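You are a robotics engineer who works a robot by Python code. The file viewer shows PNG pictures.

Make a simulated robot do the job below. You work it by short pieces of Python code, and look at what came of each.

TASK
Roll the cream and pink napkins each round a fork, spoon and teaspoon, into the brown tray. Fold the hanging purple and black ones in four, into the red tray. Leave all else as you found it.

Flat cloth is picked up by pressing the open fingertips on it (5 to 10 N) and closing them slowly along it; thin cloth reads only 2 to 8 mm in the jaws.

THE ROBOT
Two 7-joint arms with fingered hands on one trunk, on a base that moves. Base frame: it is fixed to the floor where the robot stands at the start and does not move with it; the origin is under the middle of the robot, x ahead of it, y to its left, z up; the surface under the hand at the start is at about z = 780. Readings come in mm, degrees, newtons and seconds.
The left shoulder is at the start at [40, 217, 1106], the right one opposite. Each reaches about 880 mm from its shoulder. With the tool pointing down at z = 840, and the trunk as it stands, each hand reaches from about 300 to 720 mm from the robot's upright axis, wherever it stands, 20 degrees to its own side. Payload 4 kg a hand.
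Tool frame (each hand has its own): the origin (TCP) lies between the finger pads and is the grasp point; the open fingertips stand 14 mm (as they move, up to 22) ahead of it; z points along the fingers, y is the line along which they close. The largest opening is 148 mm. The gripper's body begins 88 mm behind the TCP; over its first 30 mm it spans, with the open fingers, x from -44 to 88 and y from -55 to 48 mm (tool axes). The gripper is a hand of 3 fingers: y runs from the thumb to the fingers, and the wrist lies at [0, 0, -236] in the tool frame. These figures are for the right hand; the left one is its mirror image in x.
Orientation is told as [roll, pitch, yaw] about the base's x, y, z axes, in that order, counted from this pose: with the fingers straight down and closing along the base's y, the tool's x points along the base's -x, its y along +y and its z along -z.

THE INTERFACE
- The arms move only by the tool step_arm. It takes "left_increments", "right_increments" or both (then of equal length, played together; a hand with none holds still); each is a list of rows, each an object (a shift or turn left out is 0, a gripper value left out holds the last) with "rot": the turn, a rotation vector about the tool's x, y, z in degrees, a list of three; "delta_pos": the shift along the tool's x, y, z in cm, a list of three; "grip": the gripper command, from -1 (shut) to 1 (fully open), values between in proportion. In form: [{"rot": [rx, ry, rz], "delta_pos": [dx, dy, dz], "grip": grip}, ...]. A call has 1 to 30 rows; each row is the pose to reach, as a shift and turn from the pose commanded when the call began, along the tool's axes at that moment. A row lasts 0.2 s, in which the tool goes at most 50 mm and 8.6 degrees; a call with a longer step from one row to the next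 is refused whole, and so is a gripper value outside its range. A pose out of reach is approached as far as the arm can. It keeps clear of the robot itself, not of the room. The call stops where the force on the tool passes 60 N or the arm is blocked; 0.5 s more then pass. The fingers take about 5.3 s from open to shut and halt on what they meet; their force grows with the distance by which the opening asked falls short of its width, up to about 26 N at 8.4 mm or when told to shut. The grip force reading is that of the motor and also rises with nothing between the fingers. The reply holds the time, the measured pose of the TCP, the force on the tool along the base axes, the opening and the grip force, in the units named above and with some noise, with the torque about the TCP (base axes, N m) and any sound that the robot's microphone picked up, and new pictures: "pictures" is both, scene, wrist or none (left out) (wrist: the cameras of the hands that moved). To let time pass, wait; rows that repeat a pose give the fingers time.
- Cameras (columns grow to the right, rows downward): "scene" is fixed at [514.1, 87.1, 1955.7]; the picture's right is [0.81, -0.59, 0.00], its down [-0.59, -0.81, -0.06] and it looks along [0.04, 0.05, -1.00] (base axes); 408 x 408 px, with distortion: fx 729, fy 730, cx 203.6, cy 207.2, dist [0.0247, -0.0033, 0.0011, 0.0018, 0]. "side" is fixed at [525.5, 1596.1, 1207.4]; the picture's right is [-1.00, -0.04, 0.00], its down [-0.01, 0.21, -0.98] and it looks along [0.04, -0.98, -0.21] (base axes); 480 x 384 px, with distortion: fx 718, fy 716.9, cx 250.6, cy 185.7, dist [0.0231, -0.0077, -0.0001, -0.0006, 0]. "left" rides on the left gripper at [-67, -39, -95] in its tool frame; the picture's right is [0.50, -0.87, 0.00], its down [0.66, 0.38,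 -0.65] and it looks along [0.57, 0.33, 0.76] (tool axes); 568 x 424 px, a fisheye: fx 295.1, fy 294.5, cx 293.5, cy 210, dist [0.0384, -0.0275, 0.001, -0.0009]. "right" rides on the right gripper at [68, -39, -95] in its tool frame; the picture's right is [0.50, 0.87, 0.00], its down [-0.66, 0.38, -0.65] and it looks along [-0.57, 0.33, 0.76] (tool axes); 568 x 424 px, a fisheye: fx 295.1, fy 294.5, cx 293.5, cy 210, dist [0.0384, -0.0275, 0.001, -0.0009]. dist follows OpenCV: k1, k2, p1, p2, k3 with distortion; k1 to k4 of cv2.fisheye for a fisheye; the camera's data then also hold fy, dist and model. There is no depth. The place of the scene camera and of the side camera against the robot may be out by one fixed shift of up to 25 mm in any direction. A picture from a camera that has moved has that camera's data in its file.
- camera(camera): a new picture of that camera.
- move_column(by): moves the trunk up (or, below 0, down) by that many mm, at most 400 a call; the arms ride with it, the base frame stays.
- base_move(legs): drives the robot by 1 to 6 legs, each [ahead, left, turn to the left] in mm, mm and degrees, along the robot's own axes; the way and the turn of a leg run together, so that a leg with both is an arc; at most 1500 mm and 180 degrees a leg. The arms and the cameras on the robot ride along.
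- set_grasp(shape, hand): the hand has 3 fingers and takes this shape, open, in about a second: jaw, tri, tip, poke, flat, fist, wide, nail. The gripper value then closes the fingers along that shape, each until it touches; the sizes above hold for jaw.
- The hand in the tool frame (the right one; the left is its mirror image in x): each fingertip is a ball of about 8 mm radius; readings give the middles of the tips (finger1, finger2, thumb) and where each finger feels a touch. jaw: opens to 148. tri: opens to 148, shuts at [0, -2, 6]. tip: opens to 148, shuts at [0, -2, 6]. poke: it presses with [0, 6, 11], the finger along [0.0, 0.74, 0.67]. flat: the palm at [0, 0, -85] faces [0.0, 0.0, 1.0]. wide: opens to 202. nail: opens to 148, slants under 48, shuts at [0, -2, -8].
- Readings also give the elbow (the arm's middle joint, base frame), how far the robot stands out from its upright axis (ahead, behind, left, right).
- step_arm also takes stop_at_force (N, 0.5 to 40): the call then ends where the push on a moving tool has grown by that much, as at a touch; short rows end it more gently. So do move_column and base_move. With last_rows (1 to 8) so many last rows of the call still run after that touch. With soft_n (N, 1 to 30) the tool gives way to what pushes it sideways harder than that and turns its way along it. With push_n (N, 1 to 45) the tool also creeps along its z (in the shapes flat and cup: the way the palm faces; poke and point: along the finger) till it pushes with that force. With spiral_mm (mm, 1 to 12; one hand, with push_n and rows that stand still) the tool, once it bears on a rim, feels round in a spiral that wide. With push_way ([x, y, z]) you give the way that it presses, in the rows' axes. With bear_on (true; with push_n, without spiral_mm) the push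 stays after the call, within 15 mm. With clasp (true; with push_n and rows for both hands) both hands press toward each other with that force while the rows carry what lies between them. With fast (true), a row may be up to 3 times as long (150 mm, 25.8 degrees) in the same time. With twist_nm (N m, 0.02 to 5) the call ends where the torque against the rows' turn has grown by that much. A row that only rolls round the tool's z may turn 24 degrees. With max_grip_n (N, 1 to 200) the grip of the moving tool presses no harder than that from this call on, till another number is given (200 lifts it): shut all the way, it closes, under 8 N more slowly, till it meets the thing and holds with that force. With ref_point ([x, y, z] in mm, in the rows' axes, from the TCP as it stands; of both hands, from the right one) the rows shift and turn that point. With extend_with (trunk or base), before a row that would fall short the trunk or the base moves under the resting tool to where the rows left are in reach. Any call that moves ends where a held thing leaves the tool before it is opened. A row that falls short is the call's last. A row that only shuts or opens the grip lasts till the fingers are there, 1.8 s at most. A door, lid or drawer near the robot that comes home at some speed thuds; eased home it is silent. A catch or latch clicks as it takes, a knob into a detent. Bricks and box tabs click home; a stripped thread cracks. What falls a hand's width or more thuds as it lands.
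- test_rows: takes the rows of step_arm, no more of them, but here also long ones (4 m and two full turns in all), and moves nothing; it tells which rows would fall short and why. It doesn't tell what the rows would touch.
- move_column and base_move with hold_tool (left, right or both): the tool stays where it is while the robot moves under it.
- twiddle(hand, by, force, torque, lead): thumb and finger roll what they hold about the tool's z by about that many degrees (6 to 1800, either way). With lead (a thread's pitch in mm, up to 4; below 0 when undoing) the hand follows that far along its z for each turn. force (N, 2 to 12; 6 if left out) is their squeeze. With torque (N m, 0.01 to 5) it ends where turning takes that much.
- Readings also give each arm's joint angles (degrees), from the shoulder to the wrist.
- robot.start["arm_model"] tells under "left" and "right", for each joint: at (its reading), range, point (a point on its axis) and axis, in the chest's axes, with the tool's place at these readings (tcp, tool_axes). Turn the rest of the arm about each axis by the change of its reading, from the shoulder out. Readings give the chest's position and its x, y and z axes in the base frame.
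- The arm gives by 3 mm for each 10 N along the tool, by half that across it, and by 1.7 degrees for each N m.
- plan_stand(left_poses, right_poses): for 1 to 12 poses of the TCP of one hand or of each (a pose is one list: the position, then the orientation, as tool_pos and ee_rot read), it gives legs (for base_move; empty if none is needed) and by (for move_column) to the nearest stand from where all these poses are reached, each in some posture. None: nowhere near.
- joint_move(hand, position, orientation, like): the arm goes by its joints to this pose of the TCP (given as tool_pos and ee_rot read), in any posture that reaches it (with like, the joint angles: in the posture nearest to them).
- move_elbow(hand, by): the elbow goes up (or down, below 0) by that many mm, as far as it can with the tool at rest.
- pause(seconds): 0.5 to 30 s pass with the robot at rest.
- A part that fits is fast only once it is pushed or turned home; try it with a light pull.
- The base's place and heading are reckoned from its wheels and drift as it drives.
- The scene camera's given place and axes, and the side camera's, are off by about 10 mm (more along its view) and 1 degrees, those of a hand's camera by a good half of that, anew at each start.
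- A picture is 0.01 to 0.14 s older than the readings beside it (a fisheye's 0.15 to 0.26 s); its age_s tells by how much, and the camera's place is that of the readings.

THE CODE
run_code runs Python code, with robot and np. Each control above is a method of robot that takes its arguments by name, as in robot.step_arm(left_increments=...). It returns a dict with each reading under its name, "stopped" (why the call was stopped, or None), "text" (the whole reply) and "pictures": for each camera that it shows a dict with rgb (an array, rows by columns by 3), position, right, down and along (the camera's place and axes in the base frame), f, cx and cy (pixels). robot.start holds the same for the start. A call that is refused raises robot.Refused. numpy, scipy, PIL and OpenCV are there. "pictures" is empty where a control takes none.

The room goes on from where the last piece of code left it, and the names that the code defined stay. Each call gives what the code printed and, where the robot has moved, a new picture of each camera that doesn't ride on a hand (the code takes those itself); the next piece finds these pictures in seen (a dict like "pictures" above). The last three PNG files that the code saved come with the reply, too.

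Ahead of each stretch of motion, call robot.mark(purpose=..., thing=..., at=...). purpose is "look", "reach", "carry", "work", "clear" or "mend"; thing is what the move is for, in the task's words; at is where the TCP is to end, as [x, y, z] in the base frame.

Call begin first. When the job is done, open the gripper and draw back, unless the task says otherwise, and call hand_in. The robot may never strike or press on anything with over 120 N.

Request:
begin()

```text
The code runs in /workdir/runs/start0.
clock: 0.0
left_tool_pos: [460.7, 416.8, 962.3]
left_ee_rot: [-0.1, 0.1, 0.0]
left_ft_force: [0.0, 0.0, 0.0]
left_wrist_torque: [0.0, 0.0, 0.0]
left_width: 147.9
left_grip_force: 0.1
left_shape: jaw
left_fingertips: [[-71.4, 40.8, 6.4], [71.4, 41.3, 5.3], [-0.5, -82.1, 6.7]]
left_joint angles: [91.7, 65.4, -74.4, 98.3, -137.7, 135.8, -107.5]
left_elbow: [218.0, 537.0, 1119.0]
right_tool_pos: [448.4, -61.4, 1000.1]
right_ee_rot: [0.0, 0.2, -0.1]
right_ft_force: [0.0, 0.0, 0.0]
right_wrist_torque: [0.0, 0.0, 0.0]
right_width: 147.9
right_grip_force: 0.1
right_shape: jaw
right_fingertips: [[71.4, 41.1, 6.7], [-70.8, 41.6, 6.1], [-0.2, -82.0, 6.3]]
right_joint angles: [102.9, 22.7, -82.6, 103.2, -118.0, 122.7, 130.0]
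right_elbow: [379.0, -330.0, 1187.0]
trunk travel left (down, up): [-276.0, 230.0]
robot x, y, heading: [-1.4, 2.6, 0.2]
stands out: [560.0, 280.0, 610.0, 390.0]
chest position: [4.8, 1.6, 1104.9]
chest axes: [[1.0, 0.0, -0.0044], [0.0, 1.0, -0.0014], [0.0044, 0.0014, 1.0]]
at 0 s; pictures: scene, side
```

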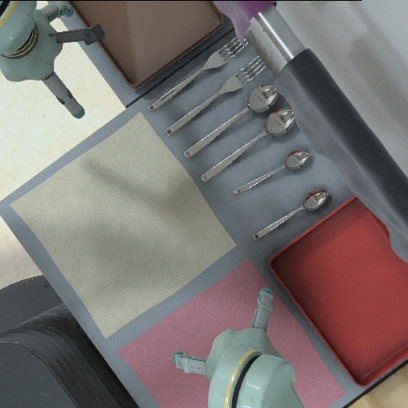

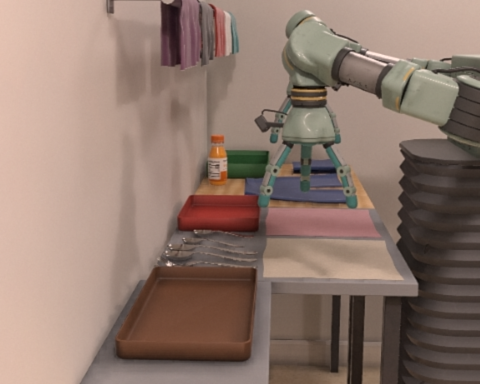

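```python
import cv2, json, pickle
from PIL import Image
print({k:v for k,v in robot.start.items() if k not in ('pictures','text')})
print(robot.start['text'])
def save(p,name,s=2,crop=None):
    im=p['rgb'] if isinstance(p,dict) else p
    if crop: im=im[crop[1]:crop[3],crop[0]:crop[2]]
    Image.fromarray(cv2.resize(np.ascontiguousarray(im),None,fx=s,fy=s,interpolation=cv2.INTER_CUBIC)).save(name)
S0=robot.start['pictures']
for k,p in S0.items(): print(k,{a:b for a,b in p.items() if a!='rgb'})
L0=robot.camera(camera='left')['pictures']['left']
R0=robot.camera(camera='right')['pictures']['right']
print({a:b for a,b in L0.items() if a!='rgb'})
print({a:b for a,b in R0.items() if a!='rgb'})
save(S0['scene'],'scene.png',3)
save(S0['side'],'side.png',3)
save(L0,'l.png');save(R0,'r.png')
```

```text
{'stopped': None, 'clock': 0.0, 'left_tool_pos': [460.7, 416.8, 962.3], 'left_ee_rot': [-0.1, 0.1, 0.0], 'left_ft_force': [0.0, 0.0, 0.0], 'left_wrist_torque': [0.0, 0.0, 0.0], 'left_width': 147.9, 'left_grip_force': 0.1, 'left_shape': 'jaw', 'left_fingertips': [[-71.4, 40.8, 6.4], [71.4, 41.3, 5.3], [-0.5, -82.1, 6.7]], 'left_joint angles': [91.7, 65.4, -74.4, 98.3, -137.7, 135.8, -107.5], 'left_elbow': [218.0, 537.0, 1119.0], 'right_tool_pos': [448.4, -61.4, 1000.1], 'right_ee_rot': [0.0, 0.2, -0.1], 'right_ft_force': [0.0, 0.0, 0.0], 'right_wrist_torque': [0.0, 0.0, 0.0], 'right_width': 147.9, 'right_grip_force': 0.1, 'right_shape': 'jaw', 'right_fingertips': [[71.4, 41.1, 6.7], [-70.8, 41.6, 6.1], [-0.2, -82.0, 6.3]], 'right_joint angles': [102.9, 22.7, -82.6, 103.2, -118.0, 122.7, 130.0], 'right_elbow': [379.0, -330.0, 1187.0], 'trunk travel left (down, up)': [-276.0, 230.0], 'robot x, y, heading': [-1.4, 2.6, 0.2], 'stands out': [560.0, 280.0, 610.0, 390.0], 'chest position':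 [4.8, 1.6, 1104.9], 'chest axes': [[1.0, 0.0, -0.0044], [0.0, 1.0, -0.0014], [0.0044, 0.0014, 1.0]], 'arm_model': {'left': {'at': [91.73, 65.43, -74.41, 98.3, -137.73, 135.81, -107.52], 'range': [[-66.0, 170.0], [-23.0, 147.0], [-147.0, 147.0], [2.0, 144.0], [-164.0, 164.0], [-164.0, 164.0], [-172.0, 172.0]], 'point': [[35.2, 144.8, 1.2], [35.2, 215.0, 1.3], [80.7, 314.6, 3.0], [213.0, 535.1, 16.0], [299.9, 513.5, 43.8], [450.5, 413.7, 99.1], [450.9, 413.8, 44.1]], 'axis': [[0.0, -1.0, -0.0014], [-0.0346, -0.0014, 0.9994], [-0.4155, -0.9094, -0.0157], [0.2775, -0.1104, -0.9544], [-0.7971, 0.528, -0.2928], [-0.2642, 0.8252, 0.4992], [-0.0075, -0.0012, 1.0]], 'slides': [False, False, False, False, False, False, False], 'tcp': [452.3, 414.0, -136.6], 'tool_axes': [[-1.0, 0.0003, -0.0075], [0.0003, 1.0, 0.0012], [0.0075, 0.0012, -1.0]]}, 'right': {'at': [102.88, 22.73, -82.63, 103.21, -118.01, 122.75, 130.04], 'range': [[-66.0, 170.0], [-23.0, 147.0], [-147.0, 147.0], [2.0, 144.0], [-164.0, 164.0], [-164.0, 164.0], [-172.0, 172.0]], 'point': [[35.2, -148.0, 0.8], [35.2, -218.1, 0.7], [133.6, -260.5, 23.6], [373.6, -331.9, 83.4], [413.7, -250.0, 105.2], [438.2, -65.1, 135.4], [438.6, -64.9, 80.4]], 'axis': [[0.0, -1.0, -0.0014], [0.2272, 0.0014, -0.9738], [0.8982, -0.3868, 0.209], [-0.2736, -0.1196, 0.9544], [0.1297, 0.9786, 0.1598], [-0.5525, 0.6662, -0.501], [0.0059, 0.0037, -1.0]], 'slides': [False, False, False, False, False, False, False], 'tcp': [439.6, -64.2, -100.3], 'tool_axes': [[-1.0, 0.0025, -0.0059], [0.0025, 1.0, 0.0037], [0.0059, 0.0037, -1.0]]}}}
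clock: 0.0
left_tool_pos: [460.7, 416.8, 962.3]
left_ee_rot: [-0.1, 0.1, 0.0]
left_ft_force: [0.0, 0.0, 0.0]
left_wrist_torque: [0.0, 0.0, 0.0]
left_width: 147.9
left_grip_force: 0.1
left_shape: jaw
left_fingertips: [[-71.4, 40.8, 6.4], [71.4, 41.3, 5.3], [-0.5, -82.1, 6.7]]
left_joint angles: [91.7, 65.4, -74.4, 98.3, -137.7, 135.8, -107.5]
left_elbow: [218.0, 537.0, 1119.0]
right_tool_pos: [448.4, -61.4, 1000.1]
right_ee_rot: [0.0, 0.2, -0.1]
right_ft_force: [0.0, 0.0, 0.0]
right_wrist_torque: [0.0, 0.0, 0.0]
right_width: 147.9
right_grip_force: 0.1
right_shape: jaw
right_fingertips: [[71.4, 41.1, 6.7], [-70.8, 41.6, 6.1], [-0.2, -82.0, 6.3]]
right_joint angles: [102.9, 22.7, -82.6, 103.2, -118.0, 122.7, 130.0]
right_elbow: [379.0, -330.0, 1187.0]
trunk travel left (down, up): [-276.0, 230.0]
robot x, y, heading: [-1.4, 2.6, 0.2]
stands out: [560.0, 280.0, 610.0, 390.0]
chest position: [4.8, 1.6, 1104.9]
chest axes: [[1.0, 0.0, -0.0044], [0.0, 1.0, -0.0014], [0.0044, 0.0014, 1.0]]
scene {'position': array([ 514.1,   87.1, 1955.7]), 'right': array([ 0.8094, -0.5873,  0.    ]), 'down': array([-0.5862, -0.8078, -0.0613]), 'along': array([ 0.036 ,  0.0496, -0.9981]), 'f': 729.0, 'cx': 203.6, 'cy': 207.2, 'fy': 730.0, 'dist': array([ 0.0247, -0.0033,  0.0011,  0.0018,  0.    ]), 'model': 'radial', 'age_s': 0.096}
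right {'position': array([ 380.6, -100.9, 1094.7]), 'right': array([-0.4975,  0.8675,  0.0028]), 'down': array([0.6579, 0.3751, 0.6531]), 'along': array([ 0.5654,  0.3268, -0.7573]), 'f': 295.1, 'cx': 293.5, 'cy': 210.0, 'fy': 294.5, 'dist': array([ 0.0384, -0.0275,  0.001 , -0.0009]), 'model': 'fisheye', 'age_s': 0.227}
left {'position': array([ 528.3,  377.6, 1057.2]), 'right': array([-5.006e-01, -8.657e-01,  7.000e-04]), 'down': array([-0.6546,  0.3791,  0.654 ]), 'along': array([-0.5664,  0.327 , -0.7565]), 'f': 295.1, 'cx': 293.5, 'cy': 210.0, 'fy': 294.5, 'dist': array([ 0.0384, -0.0275,  0.001 , -0.0009]), 'model': 'fisheye', 'age_s': 0.226}
side {'position': array([ 525.5, 1596.1, 1207.4]), 'right': array([-0.999 , -0.0437,  0.    ]), 'down': array([-0.009 ,  0.2068, -0.9783]), 'along': array([ 0.0427, -0.9774, -0.207 ]), 'f': 718.0, 'cx': 250.6, 'cy': 185.7, 'fy': 716.9, 'dist': array([ 0.0231, -0.0077, -0.0001, -0.0006,  0.    ]), 'model': 'radial', 'age_s': 0.102}
{'position': array([ 528.3,  377.6, 1057.2]), 'right': array([-5.006e-01, -8.657e-01,  7.000e-04]), 'down': array([-0.6546,  0.3791,  0.654 ]), 'along': array([-0.5664,  0.327 , -0.7565]), 'f': 295.1, 'cx': 293.5, 'cy': 210.0, 'fy': 294.5, 'dist': array([ 0.0384, -0.0275,  0.001 , -0.0009]), 'model': 'fisheye', 'age_s': 0.226}
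{'position': array([ 380.6, -100.9, 1094.7]), 'right': array([-0.4975,  0.8675,  0.0028]), 'down': array([0.6579, 0.3751, 0.6531]), 'along': array([ 0.5654,  0.3268, -0.7573]), 'f': 295.1, 'cx': 293.5, 'cy': 210.0, 'fy': 294.5, 'dist': array([ 0.0384, -0.0275,  0.001 , -0.0009]), 'model': 'fisheye', 'age_s': 0.227}
at 0 s; pictures: side.png, l.png, r.png
```

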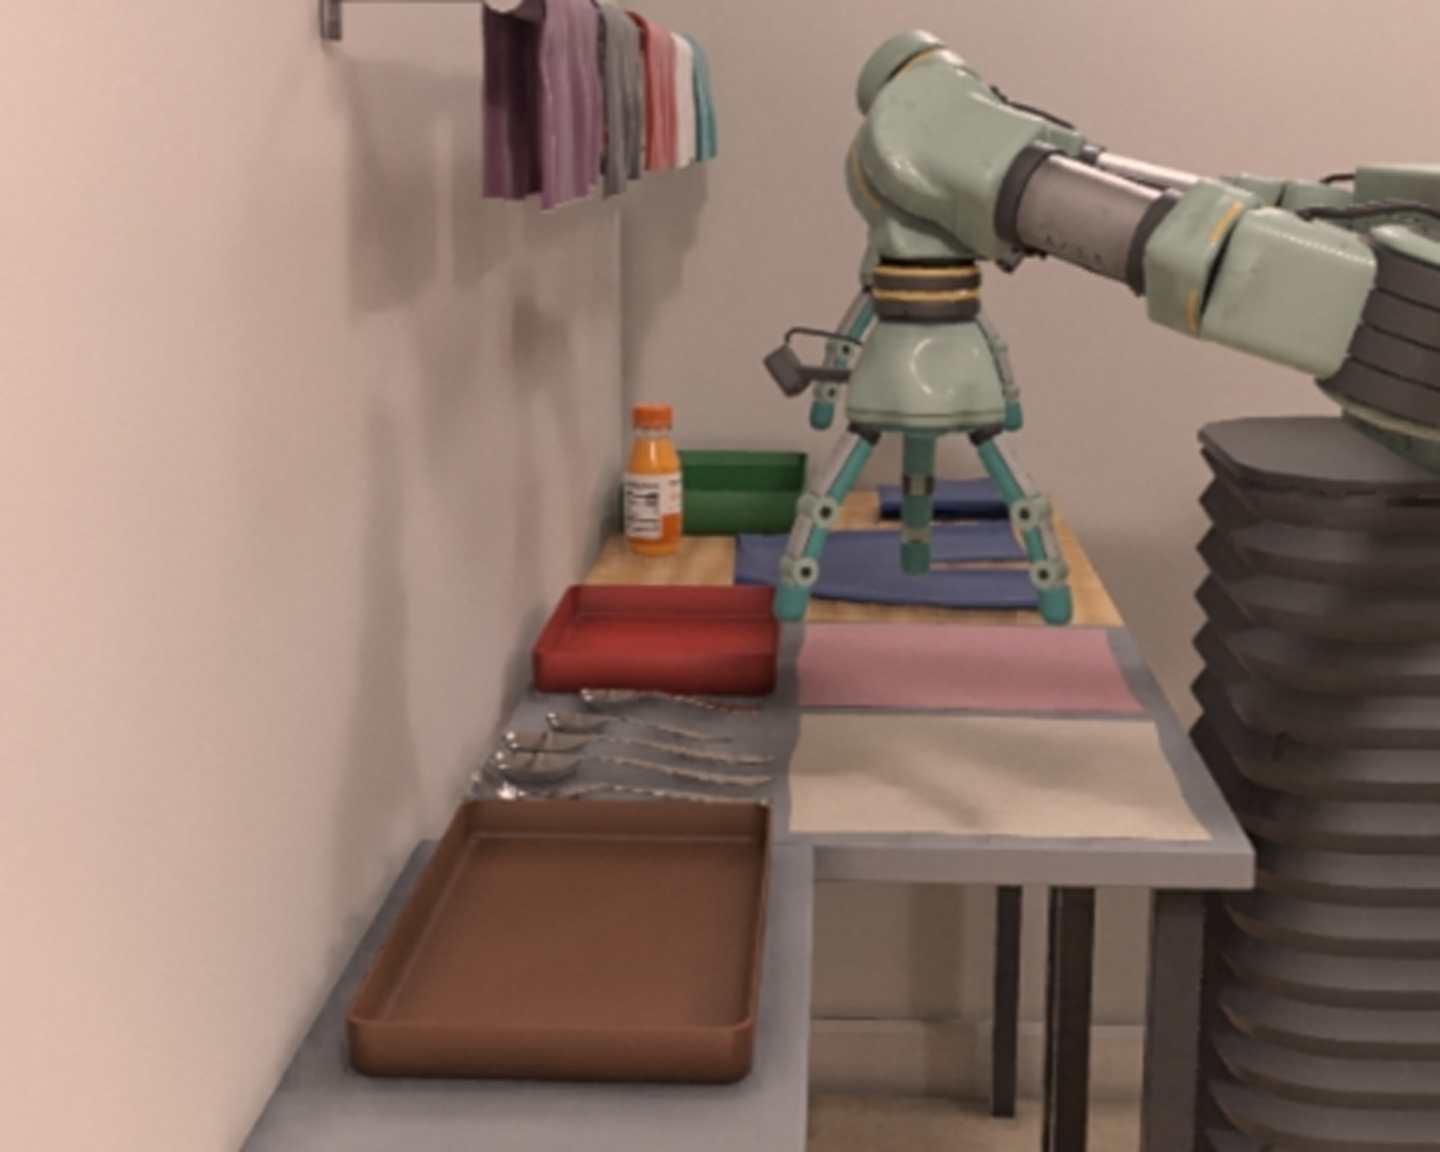

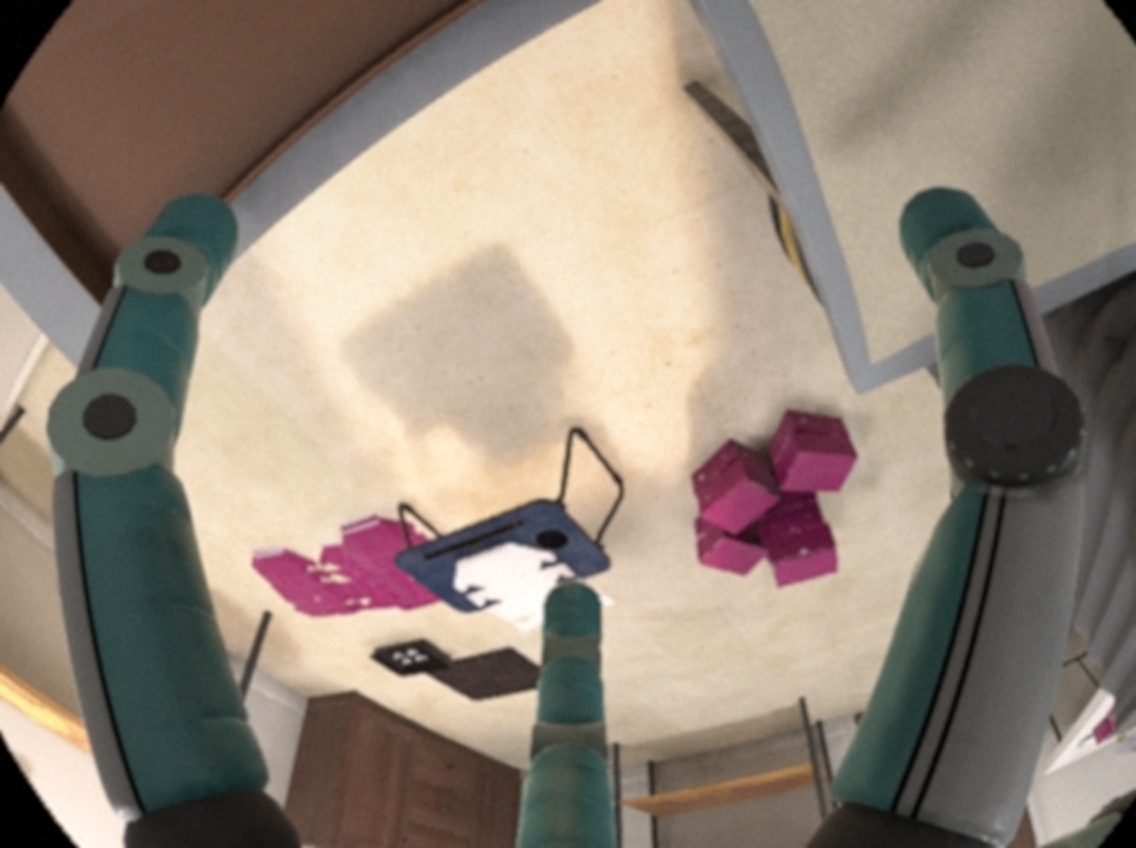

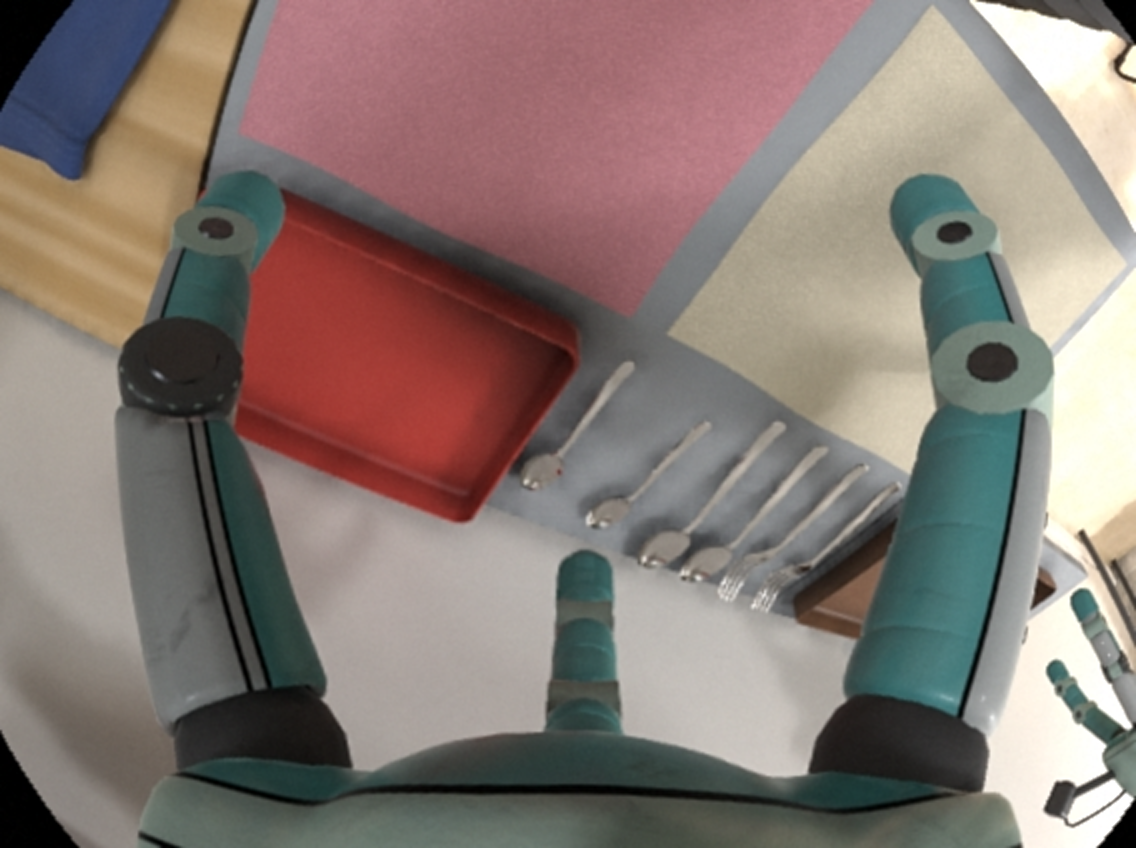

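View /workdir/runs/start0/scene.png

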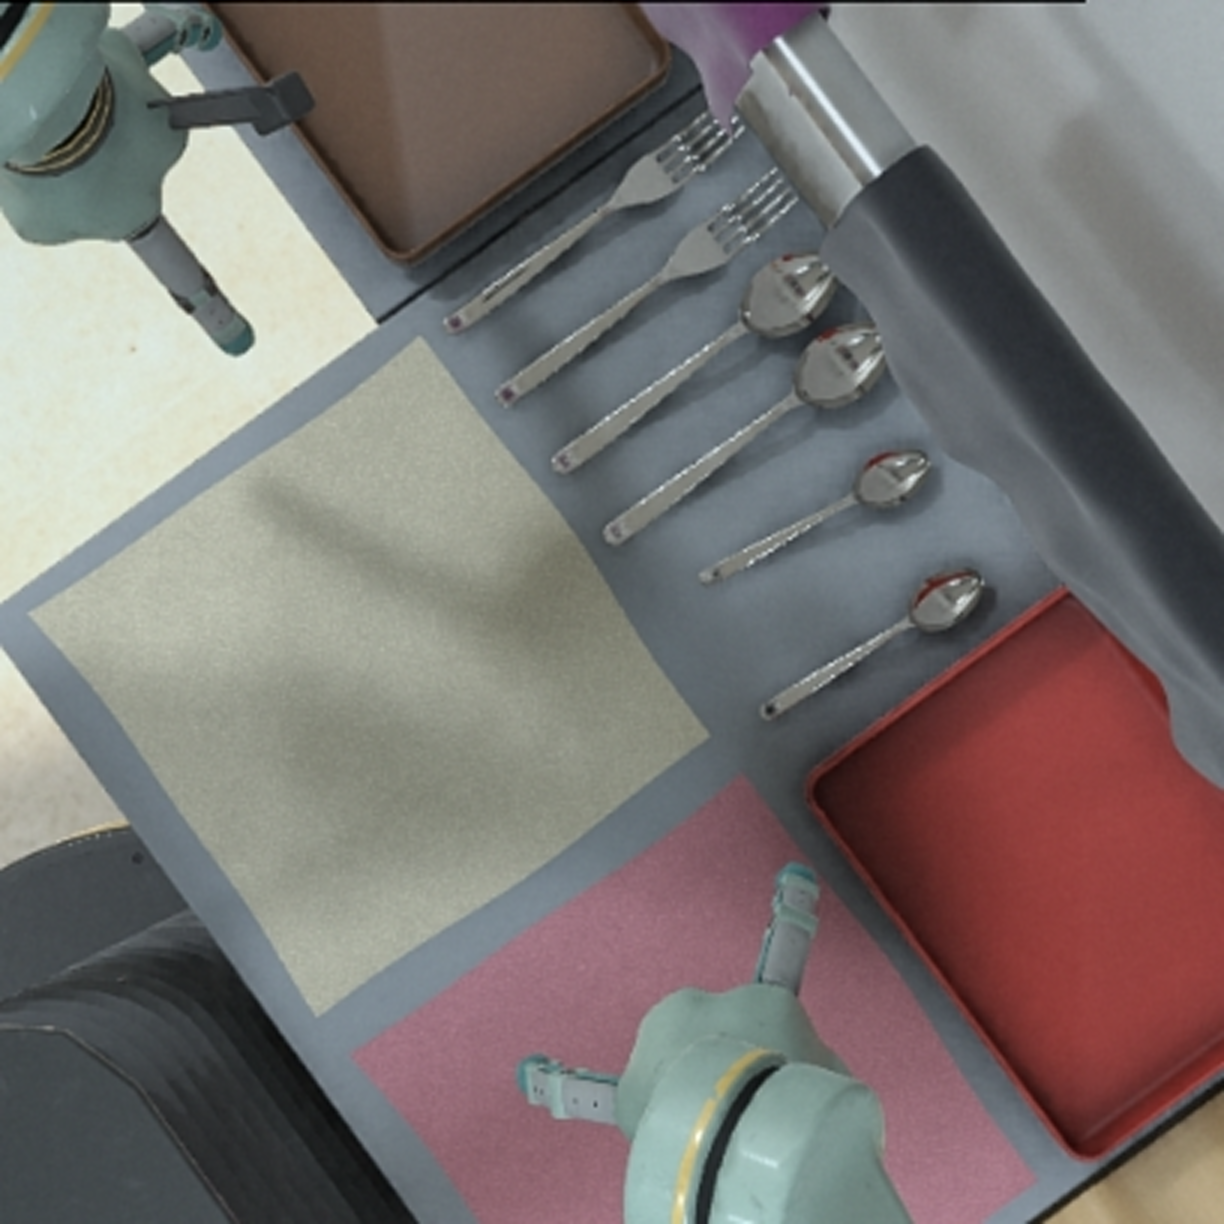

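```python
from scipy.spatial.transform import Rotation as Rot
def proj(p,P):
    P=np.asarray(P,float); sh=P.shape[:-1]; P=P.reshape(-1,3)
    M=np.array([p['right'],p['down'],p['along']]); Q=(P-p['position'])@M.T
    d=p['dist']
    if p['model']=='fisheye':
        r=np.hypot(Q[:,0],Q[:,1]); th=np.arctan2(r,Q[:,2])
        td=th*(1+d[0]*th**2+d[1]*th**4+d[2]*th**6+d[3]*th**8)
        td=np.where(th>1.45,10,td)
        x=Q[:,0]/np.maximum(r,1e-9)*td; y=Q[:,1]/np.maximum(r,1e-9)*td
    else:
        a=Q[:,0]/Q[:,2]; b=Q[:,1]/Q[:,2]; r2=a*a+b*b
        k=1+d[0]*r2+d[1]*r2**2+d[4]*r2**3
        x=a*k+2*d[2]*a*b+d[3]*(r2+2*a*a); y=b*k+d[2]*(r2+2*b*b)+2*d[3]*a*b
    return np.stack([p['f']*x+p['cx'],p['fy']*y+p['cy']],-1).reshape(sh+(2,))
def ray(p,u,v):
    K=np.array([[p['f'],0,p['cx']],[0,p['fy'],p['cy']],[0,0,1.]])
    if p['model']=='fisheye':
        x=(u-p['cx'])/p['f']; y=(v-p['cy'])/p['fy']; td=np.hypot(x,y); th=td; d=p['dist']
        for _ in range(30):
            th=td/(1+d[0]*th**2+d[1]*th**4+d[2]*th**6+d[3]*th**8)
        q=np.array([x/max(td,1e-9)*np.sin(th),y/max(td,1e-9)*np.sin(th),np.cos(th)])
    else:
        a=cv2.undistortPoints(np.array([[[u,v]]],float),K,np.array(p['dist']))[0,0]
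        q=np.array([a[0],a[1],1.])
    r=q@np.array([p['right'],p['down'],p['along']]); return r/np.linalg.norm(r)
def hit(p,u,v,z=780,ax=2):
    r=ray(p,u,v); return p['position']+r*(z-p['position'][ax])/r[ax]
def tri(obs):
    A=np.zeros((3,3));b=np.zeros(3)
    for p,u,v in obs:
        r=ray(p,u,v);M=np.eye(3)-np.outer(r,r);A+=M;b+=M@p['position']
    X=np.linalg.solve(A,b)
    return X,[float(np.linalg.norm(np.cross(X-p['position'],ray(p,u,v)))) for p,u,v in obs]
def ortho(p,name,xr=(200,850),yr=(-350,500),z=780,s=1.5,g=50,marks=()):
    # up = +x, left = +y
    H=int((xr[1]-xr[0])*s);W=int((yr[1]-yr[0])*s)
    X,Y=np.meshgrid(xr[1]-np.arange(H)/s,yr[1]-np.arange(W)/s,indexing='ij')
    uv=proj(p,np.stack([X,Y,np.full_like(X,z)],-1)).astype(np.float32)
    im=cv2.remap(np.ascontiguousarray(p['rgb']),uv[...,0],uv[...,1],cv2.INTER_CUBIC)
    raw=im.copy()
    if g:
        ov=im.copy()
        for x in range(int(np.ceil(xr[0]/g)*g),int(xr[1])+1,g):
            r=int(round((xr[1]-x)*s));cv2.line(ov,(0,r),(W,r),(255,255,0),1);cv2.putText(im,str(x),(2,r-2),0,0.45,(0,255,255),1);cv2.putText(ov,str(x),(2,r-2),0,0.45,(0,255,255),1)
        for y in range(int(np.ceil(yr[0]/g)*g),int(yr[1])+1,g):
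            c=int(round((yr[1]-y)*s));cv2.line(ov,(c,0),(c,H),(255,255,0),1);cv2.putText(im,str(y),(c+2,12),0,0.45,(0,255,255),1);cv2.putText(ov,str(y),(c+2,12),0,0.45,(0,255,255),1)
        im=cv2.addWeighted(im,0.7,ov,0.3,0)
    for m in marks:
        cv2.drawMarker(im,(int(round((yr[1]-m[1])*s)),int(round((xr[1]-m[0])*s))),(0,255,0),cv2.MARKER_CROSS,10,1)
    if name: Image.fromarray(im).save(name)
    return raw
ortho(S0['scene'],'o1.png');ortho(R0,'o2.png',xr=(200,850),yr=(-500,450));
save(S0['side'],'side.png',8,(90,0,260,90))
```

```text
at 0 s; pictures: o1.png, o2.png, side.png
```

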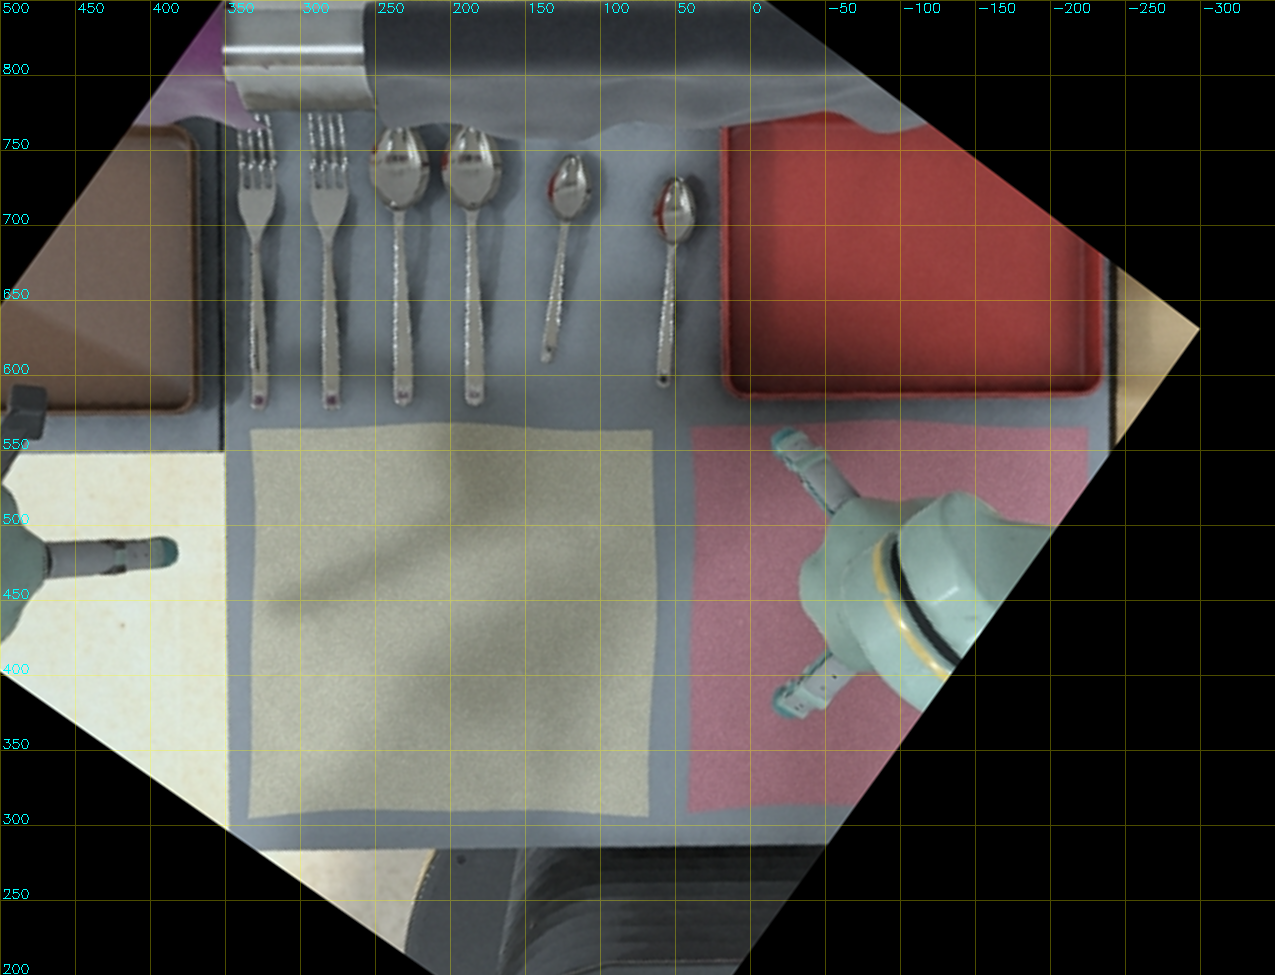

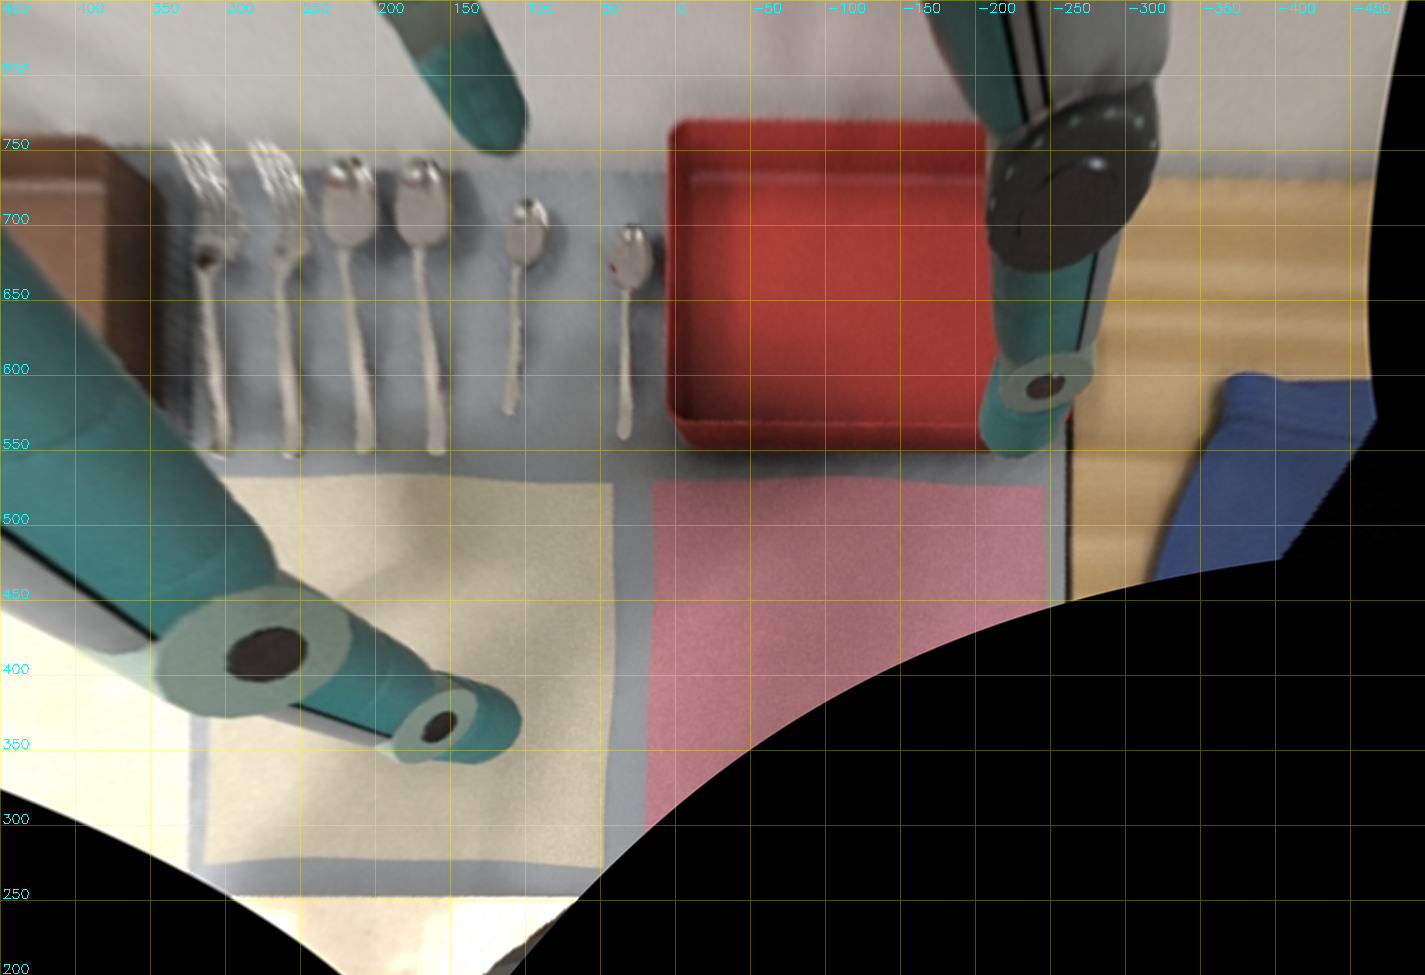

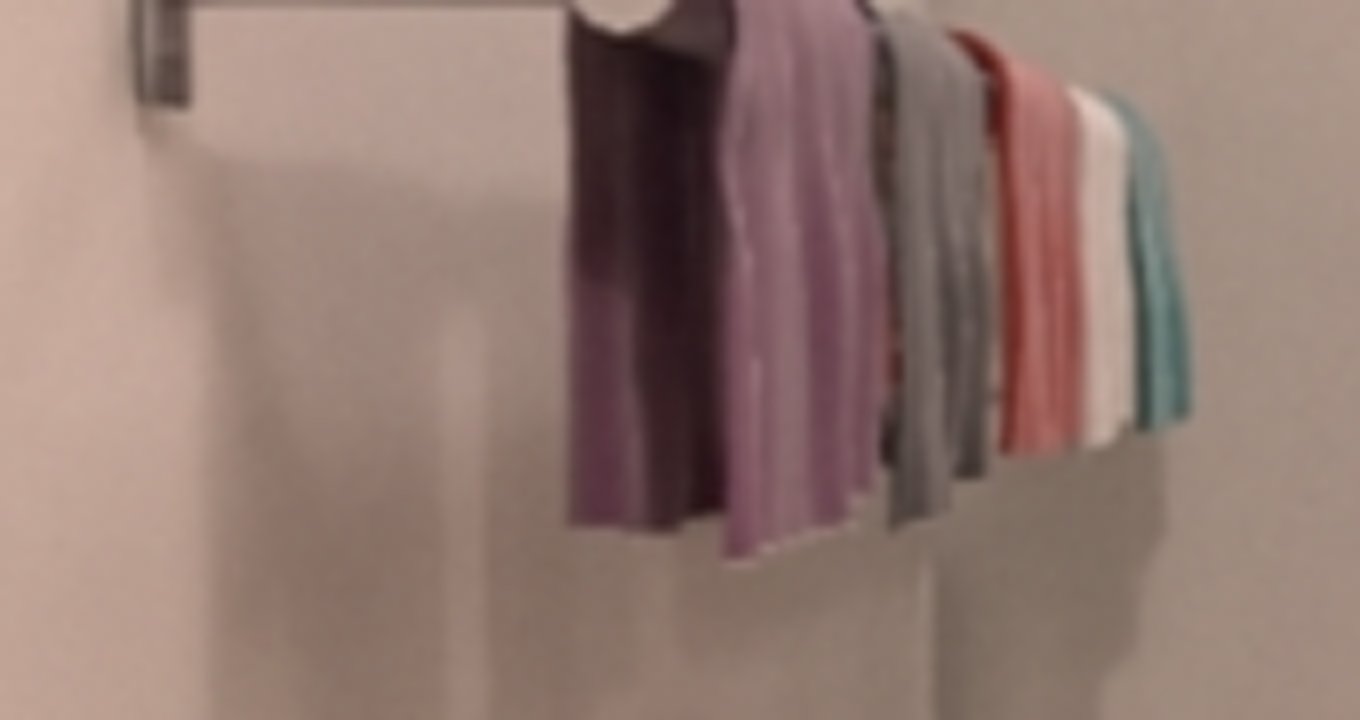

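```python
R_DOWN=np.diag([-1.,1,-1])
def rmat(rpy): return Rot.from_euler('xyz',rpy,degrees=True).as_matrix()@R_DOWN
def rpy_of(R): return Rot.from_matrix(R@R_DOWN.T).as_euler('xyz',degrees=True)
def tips(r,h): return np.array(r[h+'_tool_pos'])+np.array(r[h+'_fingertips'])@rmat(r[h+'_ee_rot']).T
def draw(p,pts,name,s=3,rad=8,crop=None):
    im=cv2.resize(np.ascontiguousarray(p['rgb']),None,fx=s,fy=s,interpolation=cv2.INTER_CUBIC)
    for P in pts:
        uv=proj(p,P); d=np.linalg.norm(P-p['position'])
        c=tuple(int(round((a+.5)*s-.5)) for a in uv)
        cv2.circle(im,c,max(2,int(rad/d*p['f']*s)),(255,255,0),1); cv2.circle(im,c,1,(255,0,0),-1)
    if crop: im=im[crop[1]*s:crop[3]*s,crop[0]*s:crop[2]*s]
    Image.fromarray(im).save(name)
st=robot.start
T=np.vstack([tips(st,'left'),tips(st,'right')]);print(T)
for n,p in (('scene',S0['scene']),('side',S0['side']),('R',R0),('L',L0)): print(n,proj(p,T).round(1).tolist())
draw(R0,T,'a.png');draw(L0,T,'b.png');draw(S0['side'],T,'c.png',s=8,crop=(240,100,380,230))
```

```text
[[ 532.08859688  457.58876776  955.70419376]
 [ 389.29073272  458.09068686  957.05255064]
 [ 461.18855565  334.68843135  955.74243899]
 [ 377.04888941  -20.17540609  993.64927333]
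 [ 519.25077355  -19.92359469  993.75289904]
 [ 448.43489048 -143.40018579  993.79934025]]
scene [[58.0, 28.7], [-26.6, 87.7], [67.6, 129.3], [166.8, 381.2], [254.9, 316.2], [267.3, 426.8]]
side [[277.2, 192.3], [365.8, 192.4], [317.4, 177.8], [347.8, 130.8], [284.6, 130.4], [313.7, 123.9]]
R [[528.9, 335.5], [593.0, 288.1], [542.2, 302.4], [471.8, 115.3], [295.1, 298.0], [116.1, 117.1]]
L [[115.8, 114.0], [293.2, 298.8], [470.2, 113.5], [3174.2, -428.9], [2896.3, -1177.9], [3051.8, -836.7]]
at 0 s; pictures: a.png, b.png, c.png
```

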